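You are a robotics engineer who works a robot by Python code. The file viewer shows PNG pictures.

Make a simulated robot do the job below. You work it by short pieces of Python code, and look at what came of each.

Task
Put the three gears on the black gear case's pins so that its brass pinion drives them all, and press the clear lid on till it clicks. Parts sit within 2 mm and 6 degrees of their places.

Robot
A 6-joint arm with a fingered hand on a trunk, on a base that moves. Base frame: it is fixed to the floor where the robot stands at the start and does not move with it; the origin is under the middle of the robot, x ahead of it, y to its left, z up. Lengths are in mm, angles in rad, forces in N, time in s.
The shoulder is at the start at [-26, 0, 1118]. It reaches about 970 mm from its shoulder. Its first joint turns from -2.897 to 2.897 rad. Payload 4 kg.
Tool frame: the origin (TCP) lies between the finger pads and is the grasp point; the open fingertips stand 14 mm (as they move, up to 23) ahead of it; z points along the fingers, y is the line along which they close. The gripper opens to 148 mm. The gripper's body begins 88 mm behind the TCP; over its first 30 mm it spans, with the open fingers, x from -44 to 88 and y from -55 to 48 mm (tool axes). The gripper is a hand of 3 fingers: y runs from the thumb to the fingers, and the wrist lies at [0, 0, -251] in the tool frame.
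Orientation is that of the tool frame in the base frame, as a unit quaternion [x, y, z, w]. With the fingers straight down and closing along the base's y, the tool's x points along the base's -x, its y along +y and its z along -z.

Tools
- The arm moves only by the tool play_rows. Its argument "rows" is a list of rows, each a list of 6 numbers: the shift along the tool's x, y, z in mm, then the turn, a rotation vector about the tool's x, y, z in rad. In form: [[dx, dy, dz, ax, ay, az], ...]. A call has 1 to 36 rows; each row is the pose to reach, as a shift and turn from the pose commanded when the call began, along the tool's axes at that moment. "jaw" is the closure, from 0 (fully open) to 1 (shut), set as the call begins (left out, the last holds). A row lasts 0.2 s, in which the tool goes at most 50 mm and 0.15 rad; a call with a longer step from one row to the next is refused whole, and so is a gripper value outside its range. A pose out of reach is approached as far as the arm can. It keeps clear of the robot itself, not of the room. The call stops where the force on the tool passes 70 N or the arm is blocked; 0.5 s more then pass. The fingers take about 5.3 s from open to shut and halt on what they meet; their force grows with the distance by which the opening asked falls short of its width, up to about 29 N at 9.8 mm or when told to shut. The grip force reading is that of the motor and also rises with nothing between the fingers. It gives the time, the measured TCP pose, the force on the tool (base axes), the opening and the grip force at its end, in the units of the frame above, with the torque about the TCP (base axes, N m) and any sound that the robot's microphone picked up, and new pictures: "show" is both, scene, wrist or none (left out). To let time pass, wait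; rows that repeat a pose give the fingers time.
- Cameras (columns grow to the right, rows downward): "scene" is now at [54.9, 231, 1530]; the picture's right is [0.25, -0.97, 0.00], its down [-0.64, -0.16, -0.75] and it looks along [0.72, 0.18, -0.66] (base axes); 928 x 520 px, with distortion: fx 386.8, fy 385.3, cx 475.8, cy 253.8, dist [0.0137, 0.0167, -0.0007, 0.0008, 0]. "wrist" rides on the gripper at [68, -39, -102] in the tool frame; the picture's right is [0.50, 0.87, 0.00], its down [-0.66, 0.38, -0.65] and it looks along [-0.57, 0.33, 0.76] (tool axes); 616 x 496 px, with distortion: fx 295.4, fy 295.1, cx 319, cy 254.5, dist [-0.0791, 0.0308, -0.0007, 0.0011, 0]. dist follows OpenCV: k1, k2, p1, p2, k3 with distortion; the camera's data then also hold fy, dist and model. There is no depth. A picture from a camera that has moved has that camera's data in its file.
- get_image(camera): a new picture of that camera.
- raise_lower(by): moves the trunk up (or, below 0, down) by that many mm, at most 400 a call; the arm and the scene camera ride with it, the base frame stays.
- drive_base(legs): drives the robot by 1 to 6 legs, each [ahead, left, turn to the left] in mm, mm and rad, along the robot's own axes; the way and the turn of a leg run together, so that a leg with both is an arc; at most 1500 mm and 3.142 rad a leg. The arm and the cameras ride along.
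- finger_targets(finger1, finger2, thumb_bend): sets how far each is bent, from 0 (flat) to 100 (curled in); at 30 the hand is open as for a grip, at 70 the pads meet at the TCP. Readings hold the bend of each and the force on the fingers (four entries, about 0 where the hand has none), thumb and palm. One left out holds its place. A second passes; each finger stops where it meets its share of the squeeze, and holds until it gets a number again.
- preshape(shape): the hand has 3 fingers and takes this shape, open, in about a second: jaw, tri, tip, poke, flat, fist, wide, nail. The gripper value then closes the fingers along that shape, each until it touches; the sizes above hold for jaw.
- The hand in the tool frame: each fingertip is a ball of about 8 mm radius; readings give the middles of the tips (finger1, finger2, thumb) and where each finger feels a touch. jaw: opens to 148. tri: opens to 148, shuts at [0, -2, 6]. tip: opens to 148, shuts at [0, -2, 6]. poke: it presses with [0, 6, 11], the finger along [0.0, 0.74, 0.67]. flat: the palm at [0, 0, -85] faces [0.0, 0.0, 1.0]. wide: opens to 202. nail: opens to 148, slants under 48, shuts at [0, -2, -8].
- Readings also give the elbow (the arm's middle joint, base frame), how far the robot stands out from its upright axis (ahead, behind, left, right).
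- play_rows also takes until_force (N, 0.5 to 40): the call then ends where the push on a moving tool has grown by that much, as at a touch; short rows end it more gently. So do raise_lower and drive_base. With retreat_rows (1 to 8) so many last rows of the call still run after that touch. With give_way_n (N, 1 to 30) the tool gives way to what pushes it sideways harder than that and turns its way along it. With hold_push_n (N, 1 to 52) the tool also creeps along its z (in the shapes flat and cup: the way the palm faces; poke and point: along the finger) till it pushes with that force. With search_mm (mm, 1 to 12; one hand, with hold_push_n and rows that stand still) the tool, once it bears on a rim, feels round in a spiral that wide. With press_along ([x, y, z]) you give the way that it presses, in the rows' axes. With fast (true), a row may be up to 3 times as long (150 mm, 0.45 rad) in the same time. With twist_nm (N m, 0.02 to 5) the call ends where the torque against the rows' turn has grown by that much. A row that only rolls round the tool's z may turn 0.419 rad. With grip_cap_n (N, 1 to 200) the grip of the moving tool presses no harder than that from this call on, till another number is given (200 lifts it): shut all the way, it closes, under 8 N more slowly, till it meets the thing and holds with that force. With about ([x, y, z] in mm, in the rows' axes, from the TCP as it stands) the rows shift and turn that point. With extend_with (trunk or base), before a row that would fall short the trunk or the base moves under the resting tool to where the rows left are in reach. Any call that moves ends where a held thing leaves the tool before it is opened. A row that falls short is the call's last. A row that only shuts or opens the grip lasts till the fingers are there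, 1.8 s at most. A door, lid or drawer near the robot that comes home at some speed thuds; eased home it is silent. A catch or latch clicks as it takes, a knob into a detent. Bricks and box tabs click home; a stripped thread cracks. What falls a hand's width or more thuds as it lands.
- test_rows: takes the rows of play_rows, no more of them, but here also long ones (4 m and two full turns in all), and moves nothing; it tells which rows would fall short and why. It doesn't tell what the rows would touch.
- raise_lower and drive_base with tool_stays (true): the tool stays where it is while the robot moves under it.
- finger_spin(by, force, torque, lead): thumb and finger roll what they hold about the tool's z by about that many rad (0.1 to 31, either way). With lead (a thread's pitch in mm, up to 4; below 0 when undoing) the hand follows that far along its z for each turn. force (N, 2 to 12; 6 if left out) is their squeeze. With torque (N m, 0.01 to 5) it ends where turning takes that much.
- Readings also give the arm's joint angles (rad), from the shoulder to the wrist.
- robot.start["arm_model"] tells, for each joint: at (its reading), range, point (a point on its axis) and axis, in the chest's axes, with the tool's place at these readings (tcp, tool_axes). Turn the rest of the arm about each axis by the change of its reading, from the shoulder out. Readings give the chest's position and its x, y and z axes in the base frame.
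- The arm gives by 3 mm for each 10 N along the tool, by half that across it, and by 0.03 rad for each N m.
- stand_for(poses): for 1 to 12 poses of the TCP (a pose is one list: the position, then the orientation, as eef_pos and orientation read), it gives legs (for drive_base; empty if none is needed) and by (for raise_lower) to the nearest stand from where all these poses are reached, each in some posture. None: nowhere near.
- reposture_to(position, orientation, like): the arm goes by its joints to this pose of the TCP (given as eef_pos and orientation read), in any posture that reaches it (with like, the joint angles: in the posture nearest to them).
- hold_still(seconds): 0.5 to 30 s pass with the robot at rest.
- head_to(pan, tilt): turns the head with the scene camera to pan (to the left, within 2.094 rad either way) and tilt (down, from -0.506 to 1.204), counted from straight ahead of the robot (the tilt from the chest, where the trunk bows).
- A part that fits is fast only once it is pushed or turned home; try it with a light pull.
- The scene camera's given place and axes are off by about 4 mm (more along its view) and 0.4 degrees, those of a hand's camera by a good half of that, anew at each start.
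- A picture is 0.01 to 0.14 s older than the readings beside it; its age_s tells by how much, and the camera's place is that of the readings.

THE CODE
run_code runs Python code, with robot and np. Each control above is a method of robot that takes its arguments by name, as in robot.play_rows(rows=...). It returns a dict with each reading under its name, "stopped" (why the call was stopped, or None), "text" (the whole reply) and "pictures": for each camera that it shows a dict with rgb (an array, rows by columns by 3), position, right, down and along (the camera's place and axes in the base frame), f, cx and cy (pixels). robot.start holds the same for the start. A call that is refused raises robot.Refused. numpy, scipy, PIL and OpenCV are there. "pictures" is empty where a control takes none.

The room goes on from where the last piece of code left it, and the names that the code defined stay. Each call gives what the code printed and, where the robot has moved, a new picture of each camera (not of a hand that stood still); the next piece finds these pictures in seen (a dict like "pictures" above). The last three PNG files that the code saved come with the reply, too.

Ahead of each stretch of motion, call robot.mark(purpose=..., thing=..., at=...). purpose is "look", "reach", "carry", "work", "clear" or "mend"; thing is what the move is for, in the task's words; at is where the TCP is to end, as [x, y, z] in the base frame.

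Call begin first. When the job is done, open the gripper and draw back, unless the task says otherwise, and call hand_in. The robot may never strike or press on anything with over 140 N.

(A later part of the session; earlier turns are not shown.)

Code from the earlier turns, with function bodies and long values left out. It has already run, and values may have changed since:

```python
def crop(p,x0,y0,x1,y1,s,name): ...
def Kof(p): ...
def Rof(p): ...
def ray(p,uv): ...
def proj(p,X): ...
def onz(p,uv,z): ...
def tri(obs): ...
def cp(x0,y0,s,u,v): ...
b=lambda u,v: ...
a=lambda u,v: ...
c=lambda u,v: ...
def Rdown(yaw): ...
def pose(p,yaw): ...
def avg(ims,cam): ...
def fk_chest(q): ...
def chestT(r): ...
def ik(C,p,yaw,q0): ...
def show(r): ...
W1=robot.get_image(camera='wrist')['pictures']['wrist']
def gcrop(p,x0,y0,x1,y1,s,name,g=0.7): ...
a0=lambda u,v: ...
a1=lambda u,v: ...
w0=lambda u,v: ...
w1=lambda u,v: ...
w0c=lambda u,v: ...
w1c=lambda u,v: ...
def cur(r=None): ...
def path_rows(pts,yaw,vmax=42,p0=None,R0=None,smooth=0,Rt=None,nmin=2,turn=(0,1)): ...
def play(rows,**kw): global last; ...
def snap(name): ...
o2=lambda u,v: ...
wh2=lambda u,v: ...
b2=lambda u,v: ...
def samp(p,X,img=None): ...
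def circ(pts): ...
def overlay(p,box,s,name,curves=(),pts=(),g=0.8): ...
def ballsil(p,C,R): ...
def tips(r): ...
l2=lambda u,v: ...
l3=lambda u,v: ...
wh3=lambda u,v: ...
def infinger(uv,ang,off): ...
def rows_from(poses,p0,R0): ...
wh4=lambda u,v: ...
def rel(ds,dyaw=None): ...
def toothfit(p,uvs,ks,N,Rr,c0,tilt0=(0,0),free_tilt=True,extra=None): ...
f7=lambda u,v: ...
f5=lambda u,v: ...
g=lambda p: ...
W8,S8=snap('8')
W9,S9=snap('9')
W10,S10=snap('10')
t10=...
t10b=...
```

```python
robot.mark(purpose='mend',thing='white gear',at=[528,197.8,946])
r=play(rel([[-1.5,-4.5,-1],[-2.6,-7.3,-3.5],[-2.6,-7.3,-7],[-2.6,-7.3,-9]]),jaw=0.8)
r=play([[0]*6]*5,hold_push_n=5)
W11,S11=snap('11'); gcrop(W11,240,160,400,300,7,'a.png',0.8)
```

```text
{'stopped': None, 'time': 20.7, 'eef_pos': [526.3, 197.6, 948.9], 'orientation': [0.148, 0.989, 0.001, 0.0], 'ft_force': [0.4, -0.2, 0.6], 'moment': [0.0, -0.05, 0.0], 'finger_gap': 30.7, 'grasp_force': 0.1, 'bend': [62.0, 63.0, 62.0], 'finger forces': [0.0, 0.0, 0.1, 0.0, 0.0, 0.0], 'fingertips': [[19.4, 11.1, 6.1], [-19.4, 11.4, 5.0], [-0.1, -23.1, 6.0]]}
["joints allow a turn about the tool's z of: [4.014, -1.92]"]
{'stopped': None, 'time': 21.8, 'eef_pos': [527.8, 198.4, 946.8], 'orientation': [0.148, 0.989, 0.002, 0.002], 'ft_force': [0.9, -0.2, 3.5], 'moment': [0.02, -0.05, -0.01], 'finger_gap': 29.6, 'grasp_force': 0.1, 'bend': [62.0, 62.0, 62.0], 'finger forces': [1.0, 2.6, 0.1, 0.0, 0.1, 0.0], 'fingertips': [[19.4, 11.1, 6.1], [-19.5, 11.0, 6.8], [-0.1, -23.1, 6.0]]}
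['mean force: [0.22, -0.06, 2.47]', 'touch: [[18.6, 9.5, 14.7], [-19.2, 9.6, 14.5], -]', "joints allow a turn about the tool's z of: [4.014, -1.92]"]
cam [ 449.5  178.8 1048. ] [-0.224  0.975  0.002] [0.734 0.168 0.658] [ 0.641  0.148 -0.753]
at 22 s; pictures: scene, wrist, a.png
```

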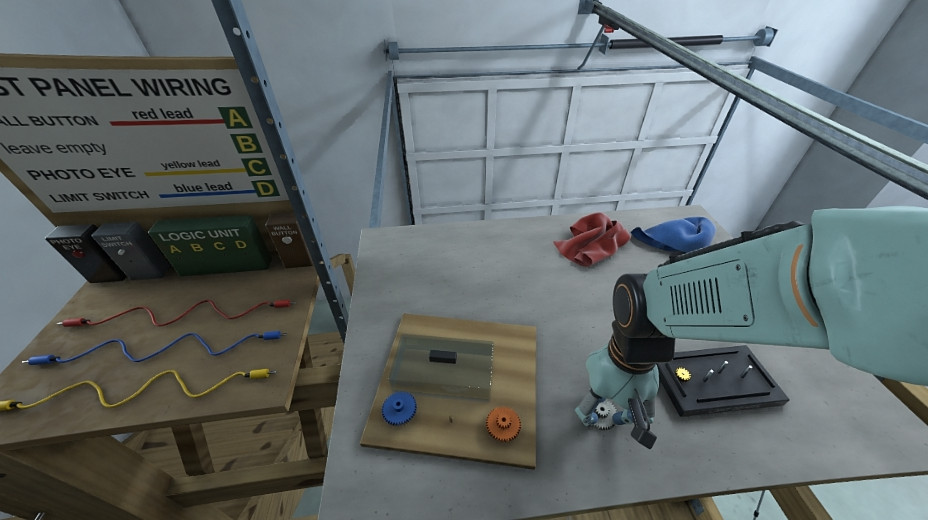

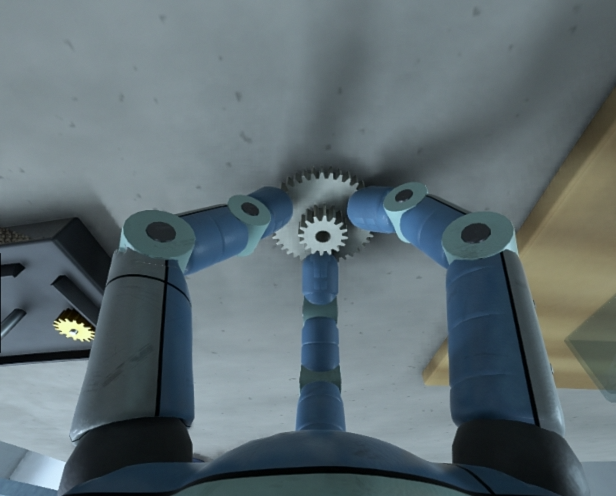

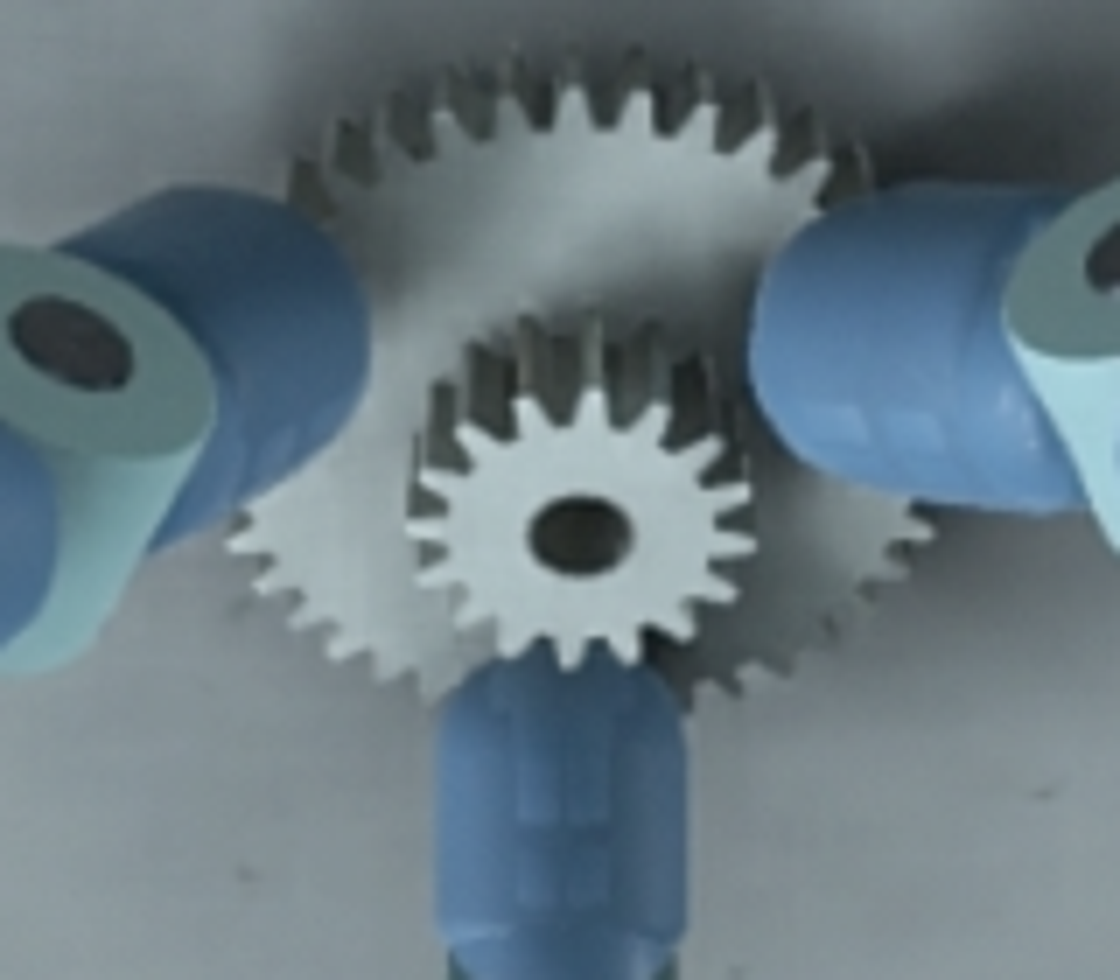

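```python
r=play([[0]*6]*4,hold_push_n=6,jaw=1.0,grip_cap_n=7)
W12,S12=snap('12'); gcrop(W12,240,160,400,300,7,'a.png',0.8)
```

```text
{'stopped': None, 'time': 24.7, 'eef_pos': [526.1, 197.6, 945.4], 'orientation': [0.148, 0.989, 0.002, 0.002], 'ft_force': [0.0, 0.5, 5.8], 'moment': [0.07, -0.03, -0.01], 'finger_gap': 22.3, 'grasp_force': 6.9, 'bend': [68.0, 67.0, 64.0], 'finger forces': [7.1, 10.3, 0.1, 0.0, 2.7, 0.1], 'fingertips': [[13.7, 4.8, 4.0], [-13.6, 5.9, 4.1], [-0.1, -16.4, 3.8]]}
['mean force: [0.5, 0.4, 5.8]', 'touch: [[7.7, 3.3, 5.4], [-8.6, 4.6, 7.9], [-0.9, -9.6, 3.5]]', "joints allow a turn about the tool's z of: [4.014, -1.92]"]
cam [ 448.5  177.6 1047.1] [-0.225  0.974  0.002] [0.734 0.168 0.658] [ 0.64   0.149 -0.753]
at 25 s; pictures: scene, wrist, a.png
```

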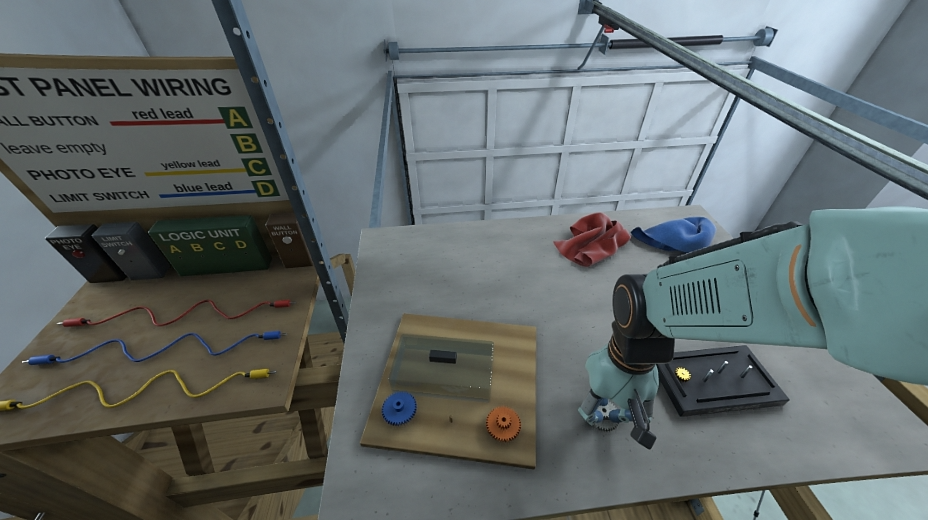

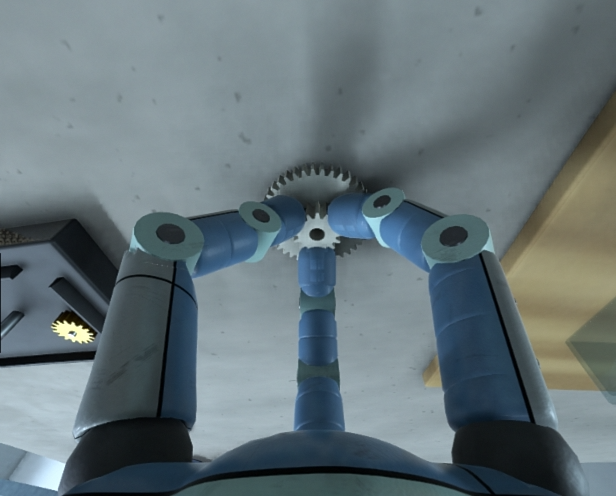

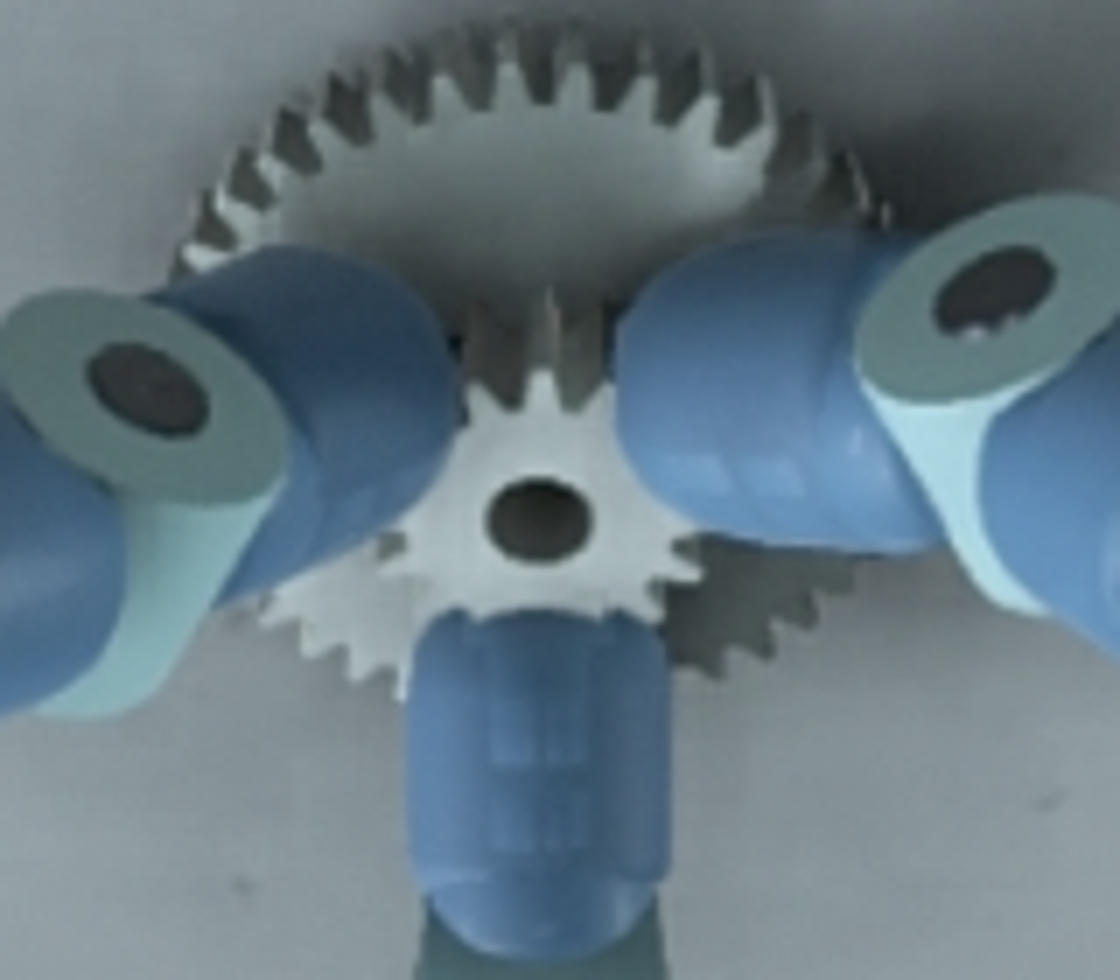

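```python
robot.mark(purpose='carry',thing='white gear',at=[527,198,975])
r=play(rel([[0,0,z] for z in (3,7,13,21,30)]))
W13,S13=snap('13'); gcrop(W13,240,160,400,300,7,'a.png',0.8)
```

```text
{'stopped': None, 'time': 26.1, 'eef_pos': [527.6, 198.7, 973.0], 'orientation': [0.147, 0.989, 0.001, 0.0], 'ft_force': [-0.5, -0.4, -0.1], 'moment': [-0.03, -0.01, -0.02], 'finger_gap': 21.4, 'grasp_force': 6.8, 'bend': [67.0, 67.0, 64.0], 'finger forces': [5.0, 5.4, 0.0, 0.1, 2.4, 0.0], 'fingertips': [[13.9, 5.0, 5.0], [-14.0, 5.8, 5.0], [-0.1, -16.4, 3.8]]}
['touch: [[7.6, 2.2, 4.8], [-8.1, 3.8, 5.1], [-1.1, -9.8, 3.9]]', "joints allow a turn about the tool's z of: [4.014, -1.92]"]
cam [ 449.6  178.  1075.2] [-0.226  0.974  0.003] [0.737 0.169 0.655] [ 0.637  0.15  -0.756]
at 26 s; pictures: scene, wrist, a.png
```

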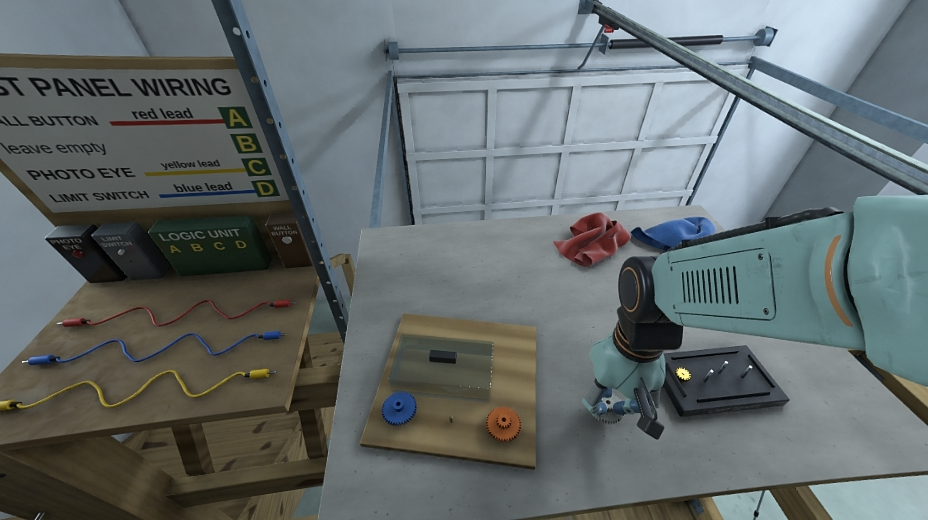

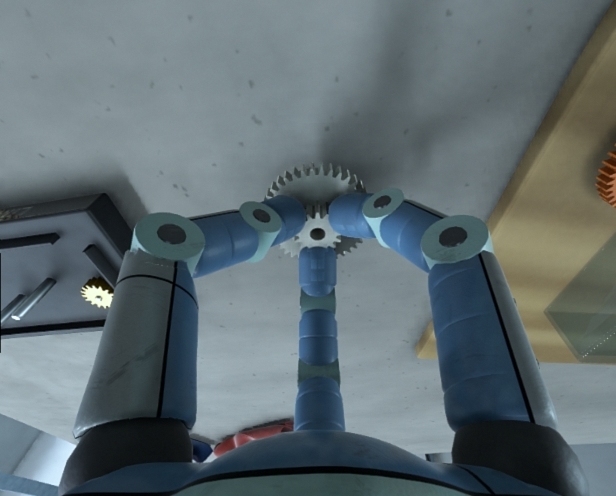

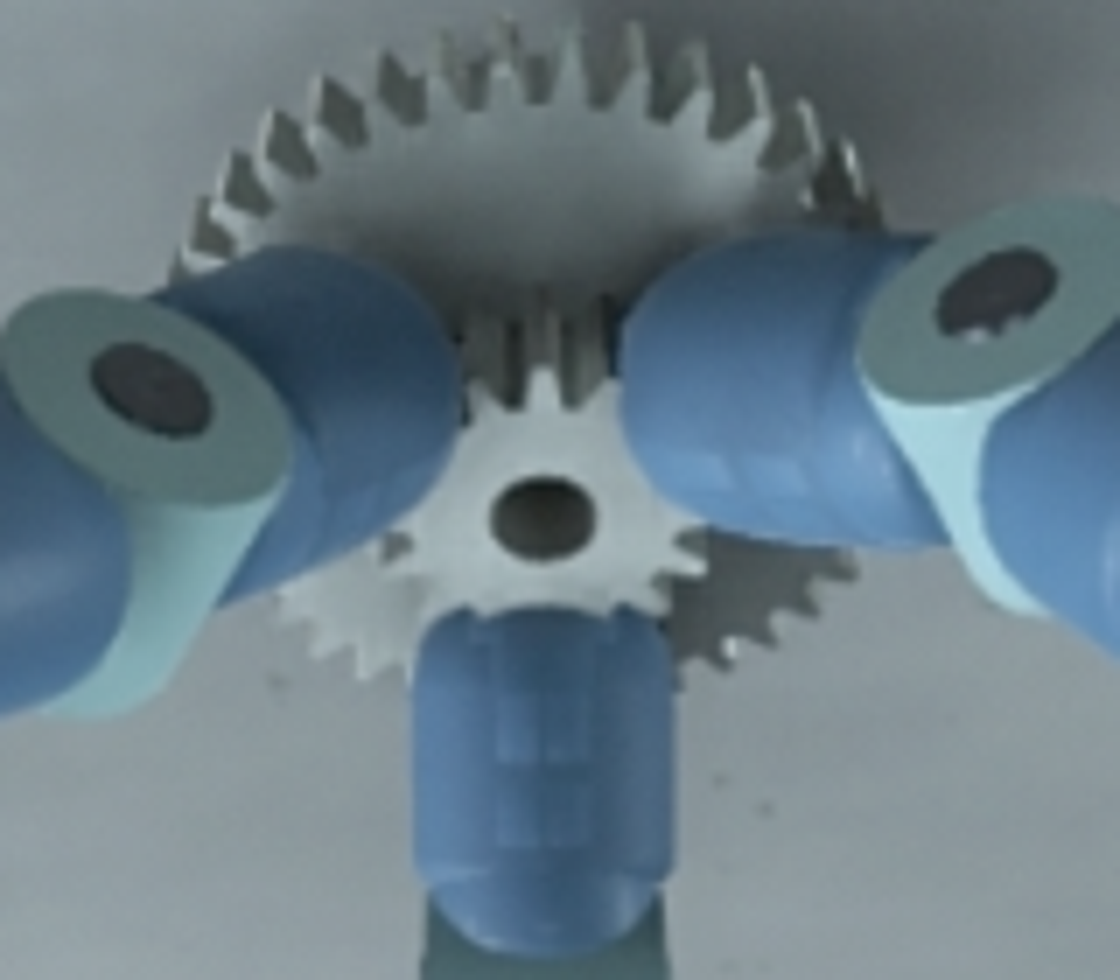

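```python
robot.mark(purpose='carry',thing='white gear',at=[620,36,1003])
r=play(path_rows([[560,150,1035],[622,70,1040]],-0.3,vmax=35,smooth=50))
W14,S14=snap('14'); gcrop(W14,240,160,400,300,7,'a.png',0.8); gcrop(W14,130,60,400,230,5,'b.png',0.7)
```

```text
{'stopped': None, 'time': 28.1, 'eef_pos': [622.7, 67.7, 1040.5], 'orientation': [0.147, 0.989, 0.002, -0.001], 'ft_force': [0.3, 0.0, 0.8], 'moment': [-0.01, 0.03, 0.01], 'finger_gap': 21.5, 'grasp_force': 6.7, 'bend': [67.0, 67.0, 64.0], 'finger forces': [4.7, 5.2, 0.1, 0.1, 2.1, 0.1], 'fingertips': [[13.9, 5.0, 5.0], [-13.2, 5.5, 5.0], [-0.2, -16.9, 4.3]]}
['touch: [[8.2, 2.1, 5.4], [-7.7, 4.4, 5.4], [-0.6, -10.2, 4.2]]', "joints allow a turn about the tool's z of: [4.363, -1.571]"]
cam [ 544.9   47.8 1140.8] [-0.224  0.975  0.005] [0.739 0.167 0.653] [ 0.635  0.15  -0.757]
at 28 s; pictures: scene, wrist, a.png, b.png
```

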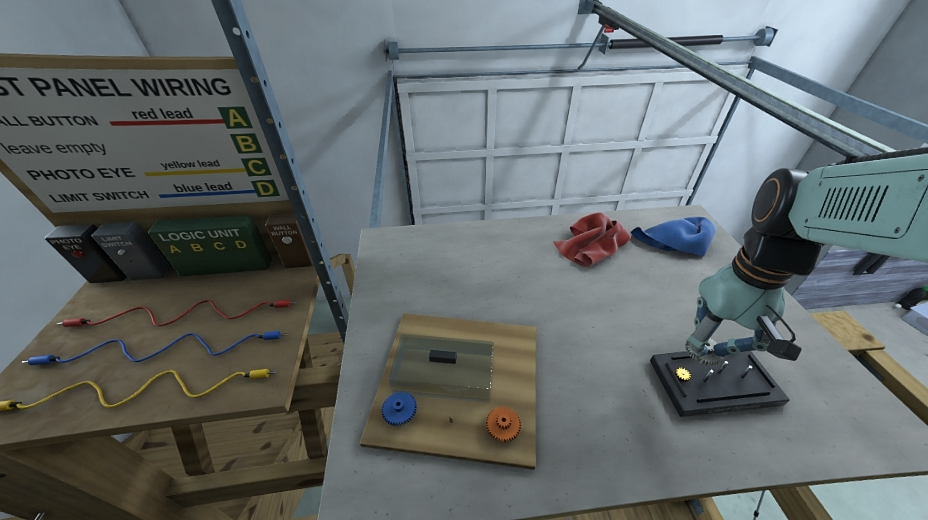

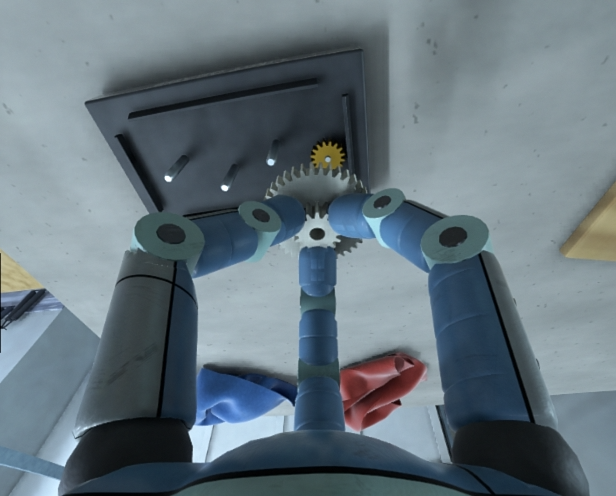

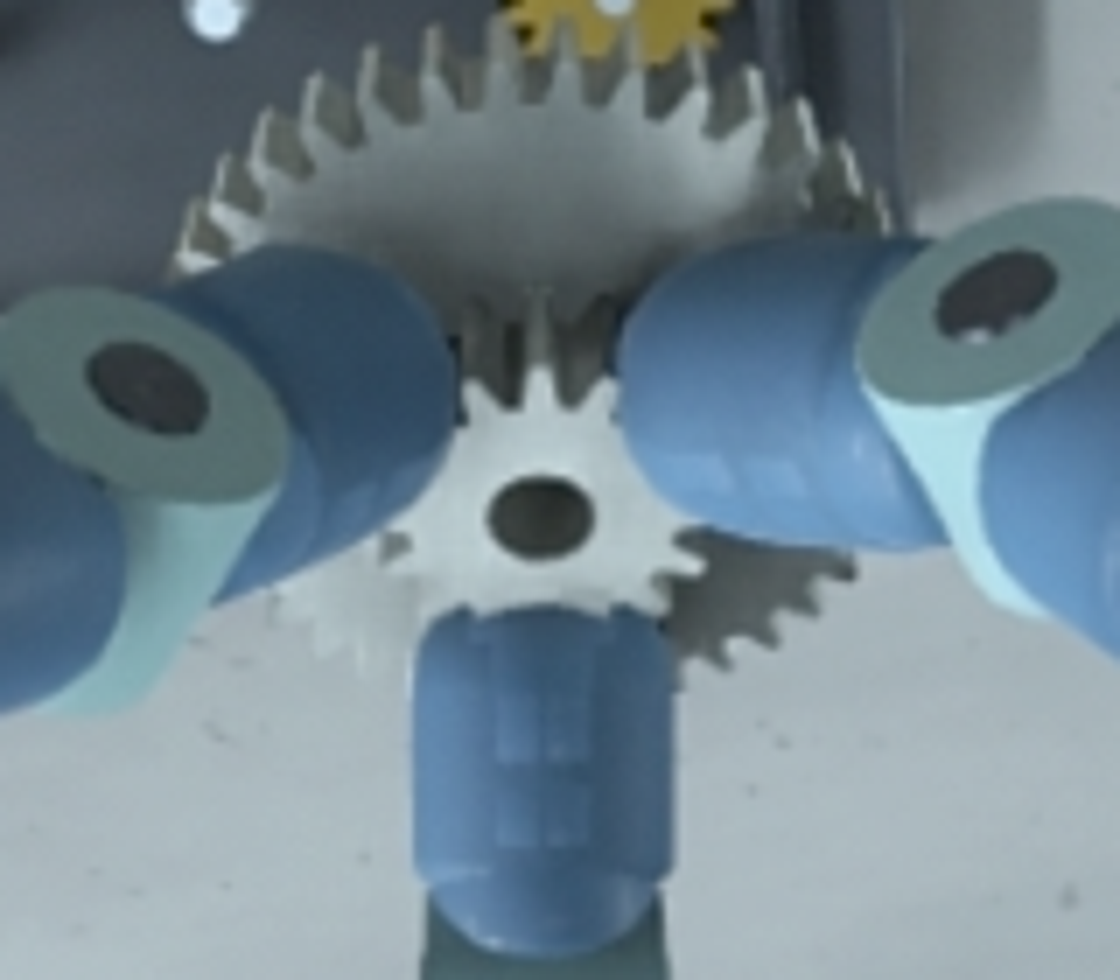

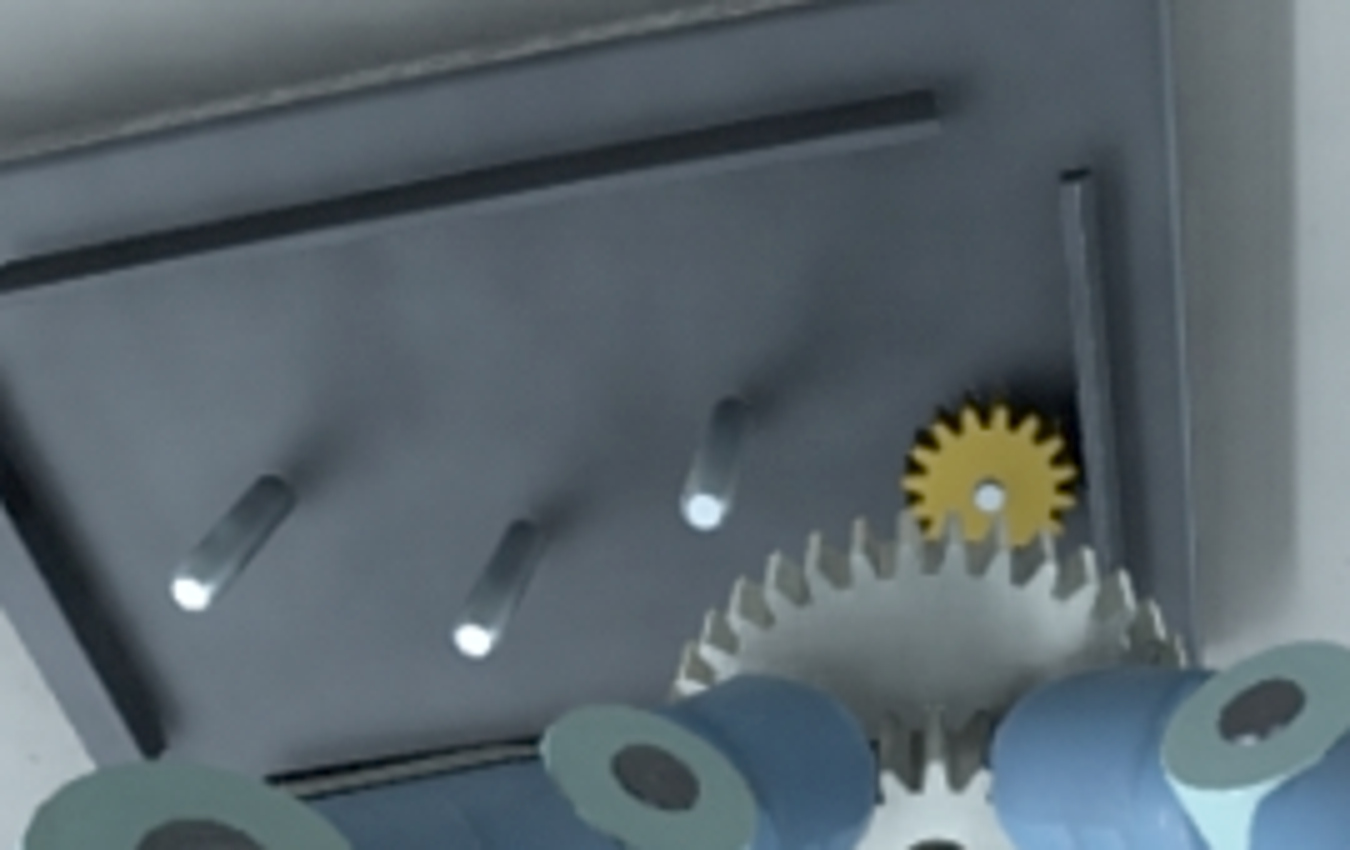

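```python
f14=lambda u,v:cp(130,60,5,u,v); g14=lambda u,v:cp(240,160,7,u,v)
t14=[(180,258),(214,208),(255,165),(310,126),(369,96),(434,76),(501,65),(568,62),(636,71),(702,92),(763,121),(813,155)]
xg=toothfit(W14,[g14(*q) for q in t14],range(len(t14)),40,26.25,[622,68,1027],extra=[(g14(541,518),10,3)])
t14b=[(857,574),(819,611),(776,644),(729,669)]
for k0 in (18,19,20): toothfit(W14,[g14(*q) for q in t14+t14b],list(range(len(t14)))+list(range(k0,k0+4)),40,26.25,[622,68,1027],extra=[(g14(541,518),10,3)])
for z in (968,970,972,974,976):
    Pp=[onz(W14,f14(*q),z) for q in [(705,511),(473,639),(191,593)]]; print(z,Pp,np.linalg.norm(Pp[0]-Pp[1]),np.linalg.norm(Pp[1]-Pp[2]))
f8=lambda u,v:cp(0,175,6,u,v)
print('pinion',tri([(W14,f14(989,497)),(W8,f8(508,724))]),tri([(W14,f14(989,497)),(W1,w1c(719,571))]))
gcrop(W14,255,125,355,180,12,'a.png',0.7); gcrop(W13,0,260,120,335,9,'b.png',0.7); gcrop(W14,155,145,245,200,12,'c.png',0.7)
```

```text
centre [ 621.934   64.779 1025.173] phase deg 8.22 tilt deg [-1.831 -1.055] rms px 0.157
centre [ 622.753   62.858 1028.426] phase deg 1.11 tilt deg [-10.654 -15.791] rms px 1.687
centre [ 622.727   63.942 1025.894] phase deg 5.11 tilt deg [-5.958 -7.467] rms px 0.72
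centre [ 621.498   64.979 1025.145] phase deg 0.06 tilt deg [-0.848  1.295] rms px 0.228
968 [array([623.359,  36.385, 968.   ]), array([647.202,   8.903, 968.   ]), array([648.159, -27.278, 968.   ])] 36.383641811229 36.193103499548826
970 [array([622.451,  36.517, 970.   ]), array([646.018,   9.353, 970.   ]), array([646.964, -26.409, 970.   ])] 35.96253484582128 35.77420183867442
972 [array([621.543,  36.65 , 972.   ]), array([644.834,   9.803, 972.   ]), array([645.769, -25.54 , 972.   ])] 35.541427880413565 35.35530017780001
974 [array([620.635,  36.782, 974.   ]), array([643.65 ,  10.253, 974.   ]), array([644.574, -24.671, 974.   ])] 35.12032091500578 34.9363985169256
976 [array([619.727,  36.914, 976.   ]), array([642.465,  10.703, 976.   ]), array([643.379, -23.802, 976.   ])] 34.69921394959806 34.517496856051196
pinion (array([618.64 ,  71.155, 955.567]), [0.44, 0.44]) (array([620.112,  71.827, 952.902]), [0.04, 0.04])
at 28 s; pictures: a.png, b.png, c.png
```

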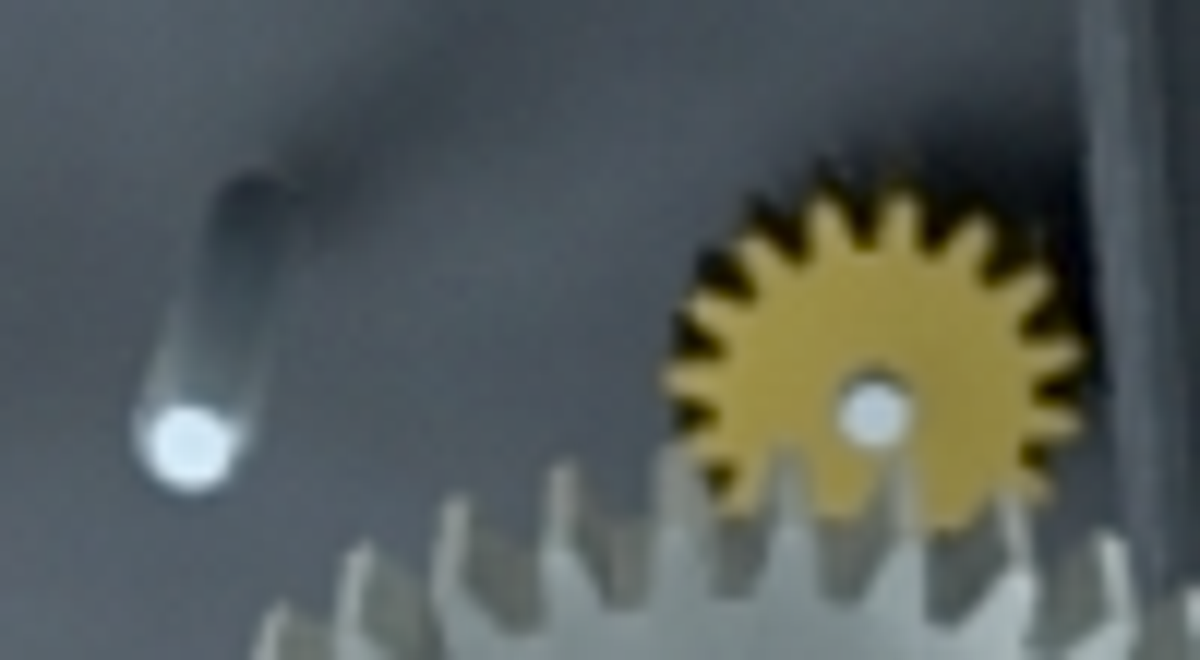

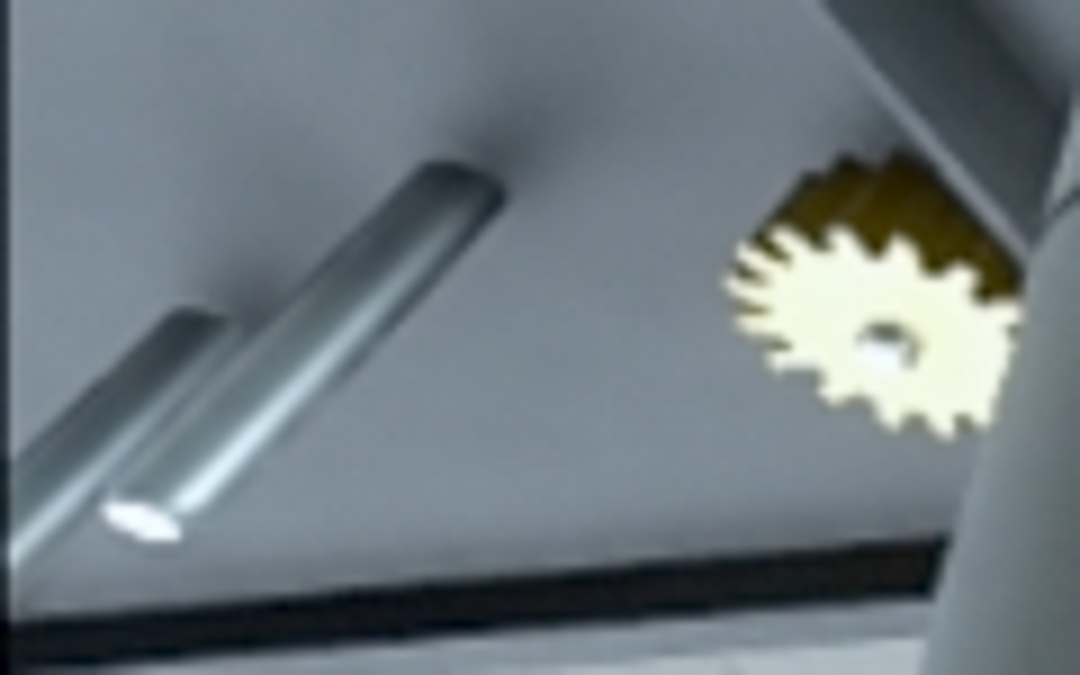

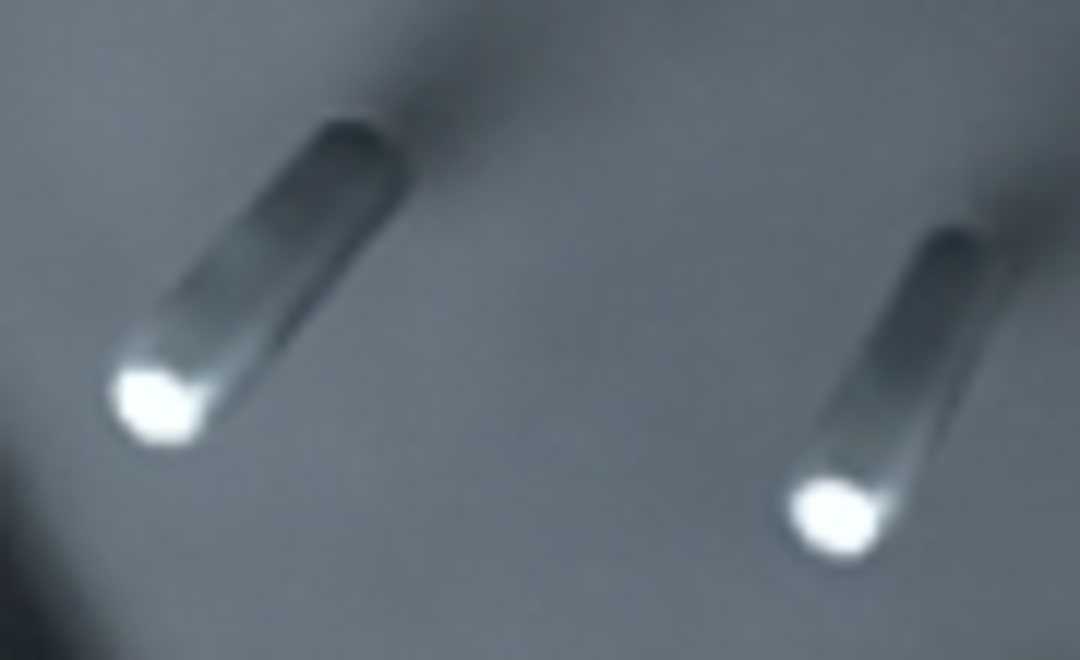

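```python
h14=lambda u,v:cp(255,125,12,u,v); h13=lambda u,v:cp(0,260,9,u,v); k14=lambda u,v:cp(155,145,12,u,v)
print('p1',tri([(W14,h14(188,449)),(W13,h13(141,521))]),'p1 base',tri([(W14,h14(257,222)),(W13,h13(462,186))]))
print('p2 base',tri([(W14,k14(966,276)),(W13,h13(206,331))]))
bp=[(664,379),(688,299),(743,234),(820,197),(905,193),(986,218),(1049,274),(1084,350),(1082,428),(1051,500)]
xb=toothfit(W14,[h14(*q) for q in bp],range(len(bp)),16,11.25,[620,71,952],free_tilt=False)
for z in (950,952,954):
    Q=np.array([onz(W14,h14(*q),z) for q in bp]); c_,R_,_=circ(Q); print(z,c_,R_,np.degrees(np.arctan2(*(Q[:,:2]-c_).T[::-1]))%22.5)
for z in (940,942,944): print(z,onz(W14,h14(257,222),z),onz(W14,k14(966,276),z),onz(W14,k14(360,168),z))
def mesh_phase(cA,phA,NA,cB,NB):
    # tooth phase (deg) that gear B needs, for a gear A with a tooth at phA
    th=np.degrees(np.arctan2(cB[1]-cA[1],cB[0]-cA[0])); fa=(phA-th)/(360/NA)
    return (th+180+(0.5-fa)*360/NB)%(360/NB)
print('needed',mesh_phase([619.6,71.6],np.degrees(xb[3]),16,[620.5,36.7],40))
```

```text
p1 (array([619.742,  36.705, 976.247]), [0.02, 0.02]) p1 base (array([619.397,  36.811, 946.497]), [0.06, 0.06])
p2 base (array([642.224,  10.962, 946.714]), [0.32, 0.32])
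centre [616.633  70.714 959.919] phase deg 5.61 tilt deg [0. 0.] rms px 0.108
950 [620.437  71.974] 11.805010662750067 [7.012 6.205 5.788 5.835 5.908 5.753 5.224 4.356 4.802 4.994]
952 [619.645  71.72 ] 11.681268412631796 [7.012 6.205 5.788 5.835 5.908 5.753 5.224 4.356 4.802 4.994]
954 [618.854  71.467] 11.557526162453938 [7.012 6.205 5.788 5.835 5.908 5.753 5.224 4.356 4.802 4.994]
940 [621.836  36.402 940.   ] [645.866   9.883 940.   ] [646.474 -26.078 940.   ]
942 [621.07   36.515 942.   ] [644.861  10.261 942.   ] [645.462 -25.342 942.   ]
944 [620.303  36.629 944.   ] [643.855  10.639 944.   ] [644.45  -24.606 944.   ]
needed 4.325686143682319
at 28 s; pictures: none, as the robot has not moved
```

```python
robot.mark(purpose='carry',thing='white gear',at=[621,39.6,1003])
r=play(rel([[-0.4,-7,-4],[-1.1,-20,-15],[-1.5,-27,-28],[-1.5,-28.2,-36]],np.radians([-1,-3,-4.2,-4.4])))
W15,S15=snap('15'); gcrop(W15,240,160,400,300,7,'a.png',0.8); gcrop(W15,70,40,450,230,4,'b.png',0.7); gcrop(S15,660,320,780,420,8,'c.png',0.7)
```

```text
{'stopped': None, 'time': 29.4, 'eef_pos': [618.6, 39.1, 1002.6], 'orientation': [0.187, 0.982, 0.0, 0.0], 'ft_force': [0.3, 0.6, 0.3], 'moment': [-0.01, 0.0, -0.03], 'finger_gap': 21.5, 'grasp_force': 6.5, 'bend': [67.0, 67.0, 64.0], 'finger forces': [4.6, 5.3, 0.0, 0.1, 2.0, 0.0], 'fingertips': [[13.9, 5.0, 5.0], [-13.2, 5.5, 5.0], [-0.2, -16.9, 4.3]]}
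['touch: [[7.5, 2.4, 4.7], [-8.5, 4.1, 5.6], [-0.8, -9.8, 4.2]]', "joints allow a turn about the tool's z of: [4.189, -1.571]"]
cam [ 540.3   27.4 1104.6] [-0.151  0.989  0.001] [0.749 0.114 0.653] [ 0.646  0.099 -0.757]
at 29 s; pictures: scene, wrist, a.png, b.png, c.png
```

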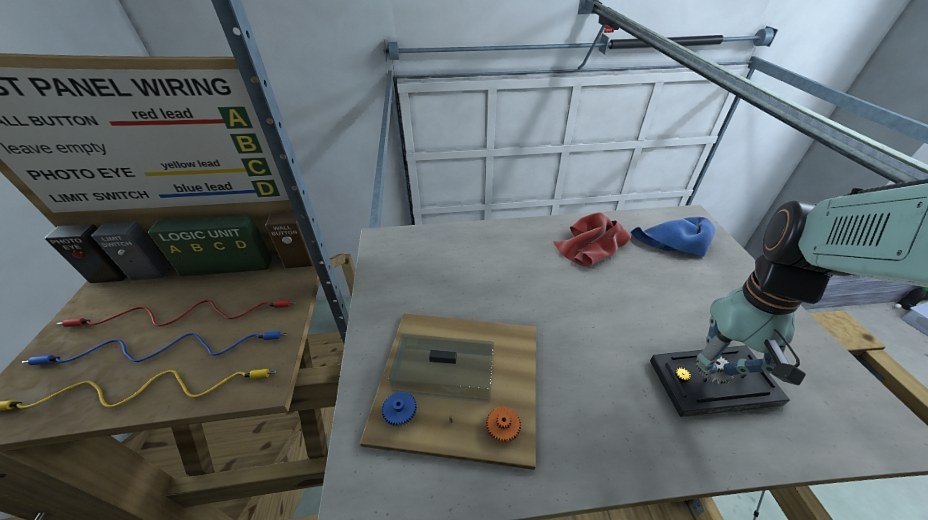

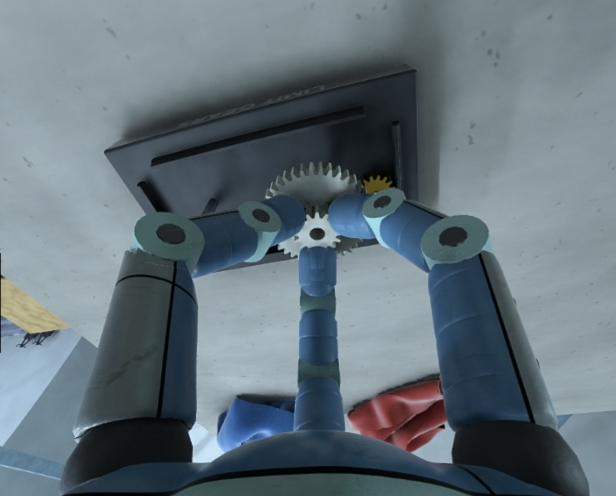

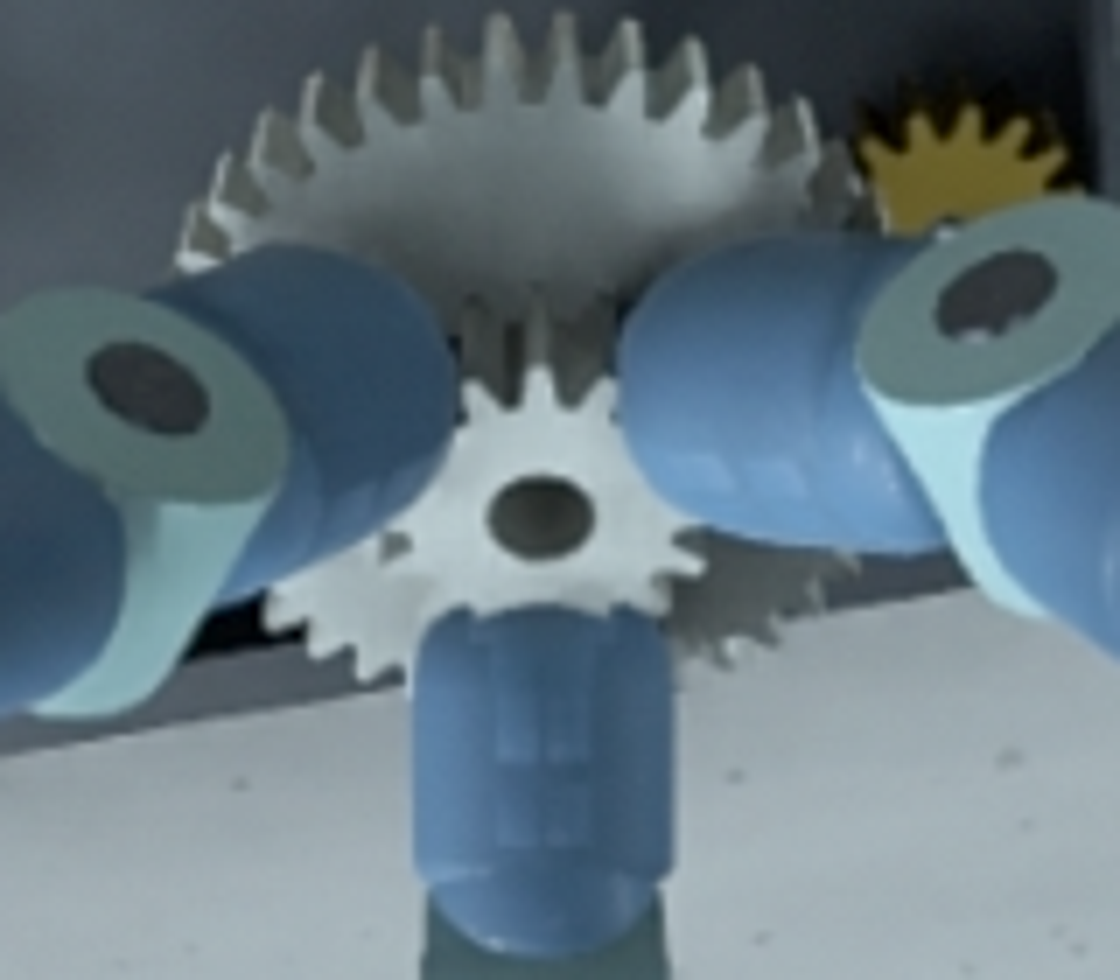

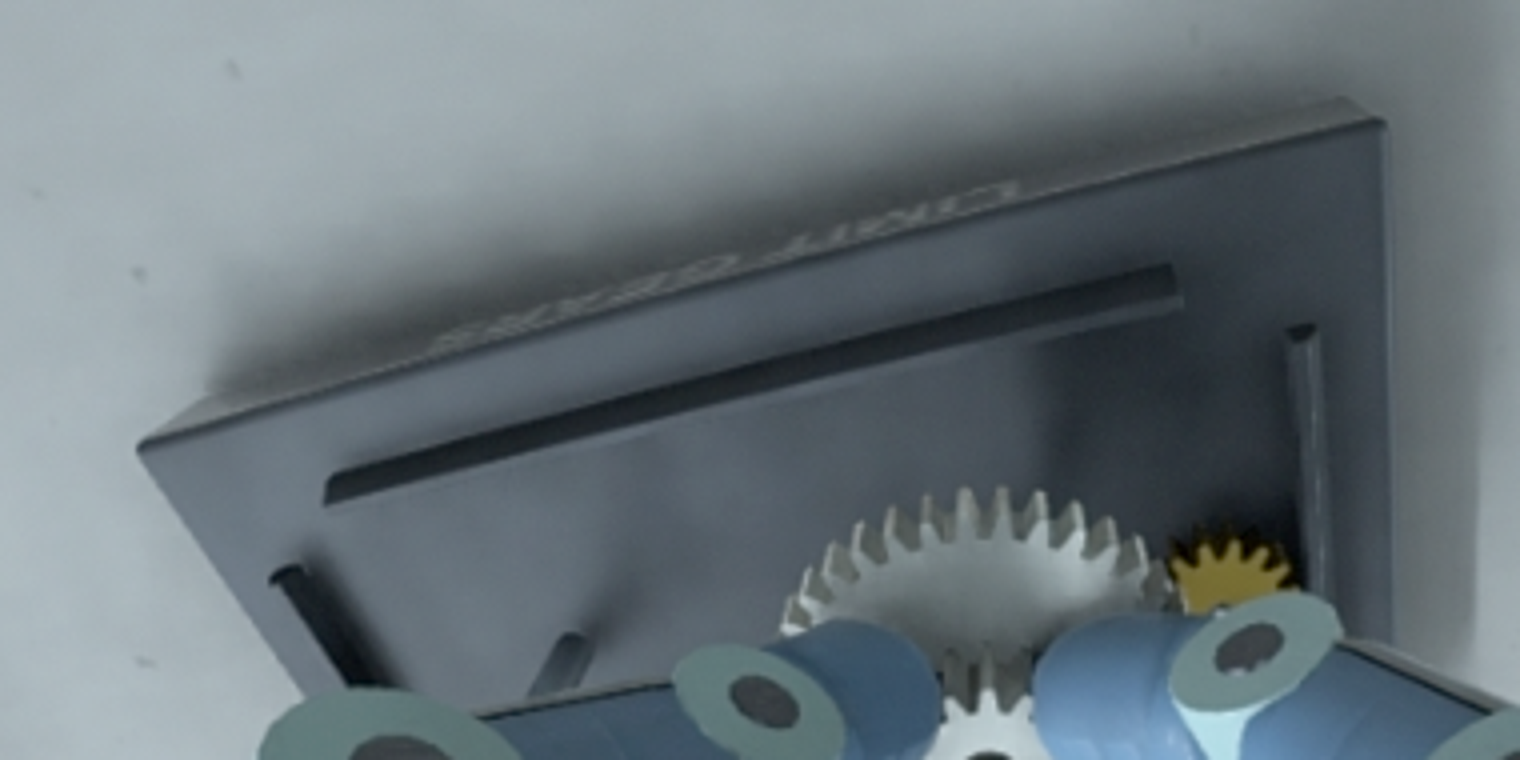

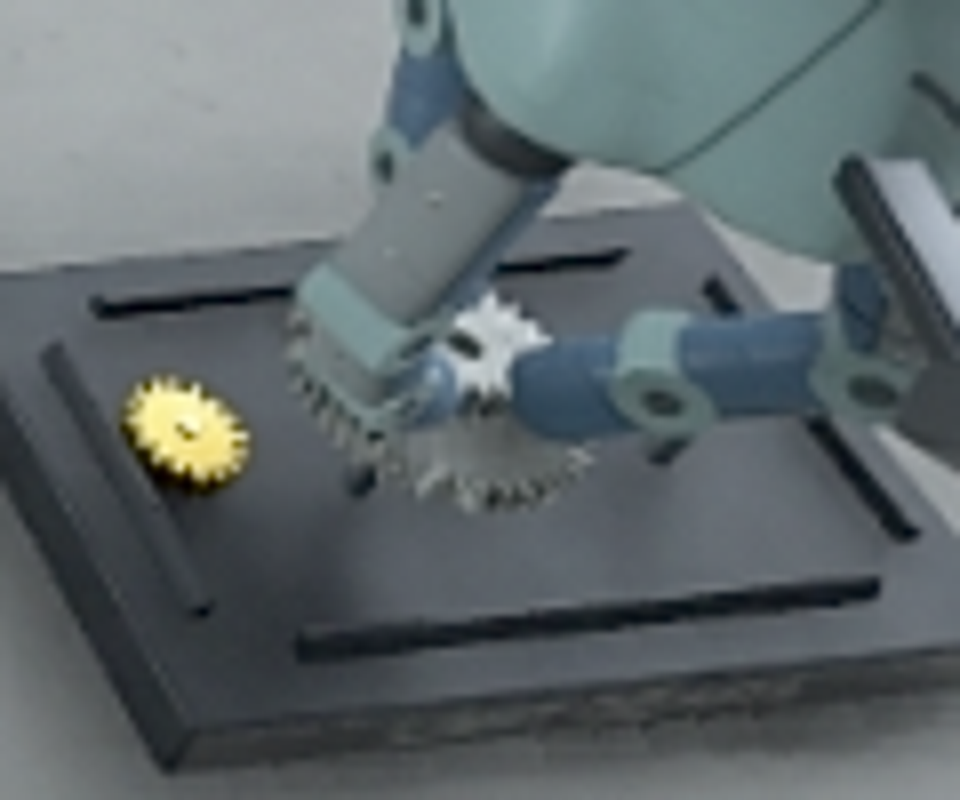

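```python
f15=lambda u,v:cp(70,40,4,u,v)
t15=t14+t14b+[(361,681),(309,656),(265,625)]
for k1 in (29,30,31): xg=toothfit(W15,[g14(*q) for q in t15],list(range(12))+[20,21,22,23]+[k1,k1+1,k1+2],40,26.25,[620,37,989],extra=[(g14(541,518),10,3)])
for n,u14,u15,z in [('ribN_L',f14(931,90),f15(1170,263),945),('ribL',f14(1086,169),f15(1315,323),945),('cornerL',(361.5,49.5),f15(1385,119),945),('cornerR',(85,103),f15(135,447),945),('p3b',k14(360,168),f15(572,648),945),('bt1',h14(905,193),g14(973,102),954),('bt2',h14(820,197),g14(916,111),954),('bt3',h14(986,218),g14(1026,116),954),('bt4',h14(1049,274),g14(1068,146),954)]:
    A_=onz(W14,u14,z);B_=onz(W15,u15,z); print(n,A_,B_-A_)
```

```text
centre [616.873  37.514 990.524] phase deg 2.76 tilt deg [-3.298  3.188] rms px 1.582
centre [618.085  38.234 989.11 ] phase deg 4.65 tilt deg [-1.401  0.837] rms px 0.265
centre [619.395  38.907 987.679] phase deg 6.43 tilt deg [ 0.081 -2.026] rms px 1.549
ribN_L [576.012  54.024 945.   ] [-1.009  0.72   0.   ]
ribL [580.188  74.156 945.   ] [-1.065  0.981  0.   ]
cornerL [556.424  75.798 945.   ] [-1.252  0.258  0.   ]
cornerR [619.463 -84.455 945.   ] [-0.948  0.236  0.   ]
p3b [643.944 -24.238 945.   ] [-0.72  0.19  0.  ]
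bt1 [607.464  70.288 954.   ] [-1.277  0.332  0.   ]
bt2 [608.669  65.975 954.   ] [-1.033  0.414  0.   ]
bt3 [607.797  74.794 954.   ] [-1.12   0.299  0.   ]
bt4 [609.968  78.864 954.   ] [-1.321  0.306  0.   ]
at 29 s; pictures: none, as the robot has not moved
```

```python
robot.mark(purpose='carry',thing='white gear',at=[619.5,38.1,965.5])
r=play(rel([[0.9,-1.0,-z] for z in (2,4,6,8,10,12,15,19,23,26,28,30,32,34,36,38,40)]),until_force=3.0)
W16,S16=snap('16'); gcrop(W16,240,160,400,300,7,'a.png',0.8); gcrop(S16,660,320,780,420,8,'c.png',0.7)
```

```text
{'stopped': "stopped in row 17: the force on the tool changed by as much as was asked; the commanded pose now lies on the row's line, as far along as the tool got", 'time': 33.5, 'eef_pos': [620.8, 39.6, 965.8], 'orientation': [0.187, 0.982, 0.0, 0.0], 'ft_force': [0.9, 0.5, 0.7], 'moment': [0.04, 0.03, -0.02], 'finger_gap': 20.1, 'grasp_force': 5.8, 'bend': [67.0, 67.0, 64.0], 'finger forces': [4.2, 4.6, 0.1, 0.0, 2.3, 0.1], 'fingertips': [[13.9, 5.0, 5.0], [-13.2, 5.5, 5.0], [0.3, -16.4, 5.4]]}
['touch: [[8.9, 3.6, 5.5], [-8.1, 4.0, 5.7], [0.4, -10.5, 5.1]]', "joints allow a turn about the tool's z of: [4.363, -1.571]", "stopped in row 17: the force on the tool changed by as much as was asked; the commanded pose now lies on the row's line, as far along as the tool got"]
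cam [ 541.4   26.  1068.7] [-0.148  0.989 -0.001] [0.747 0.112 0.655] [ 0.648  0.096 -0.756]
at 34 s; pictures: scene, wrist, a.png, c.png
```

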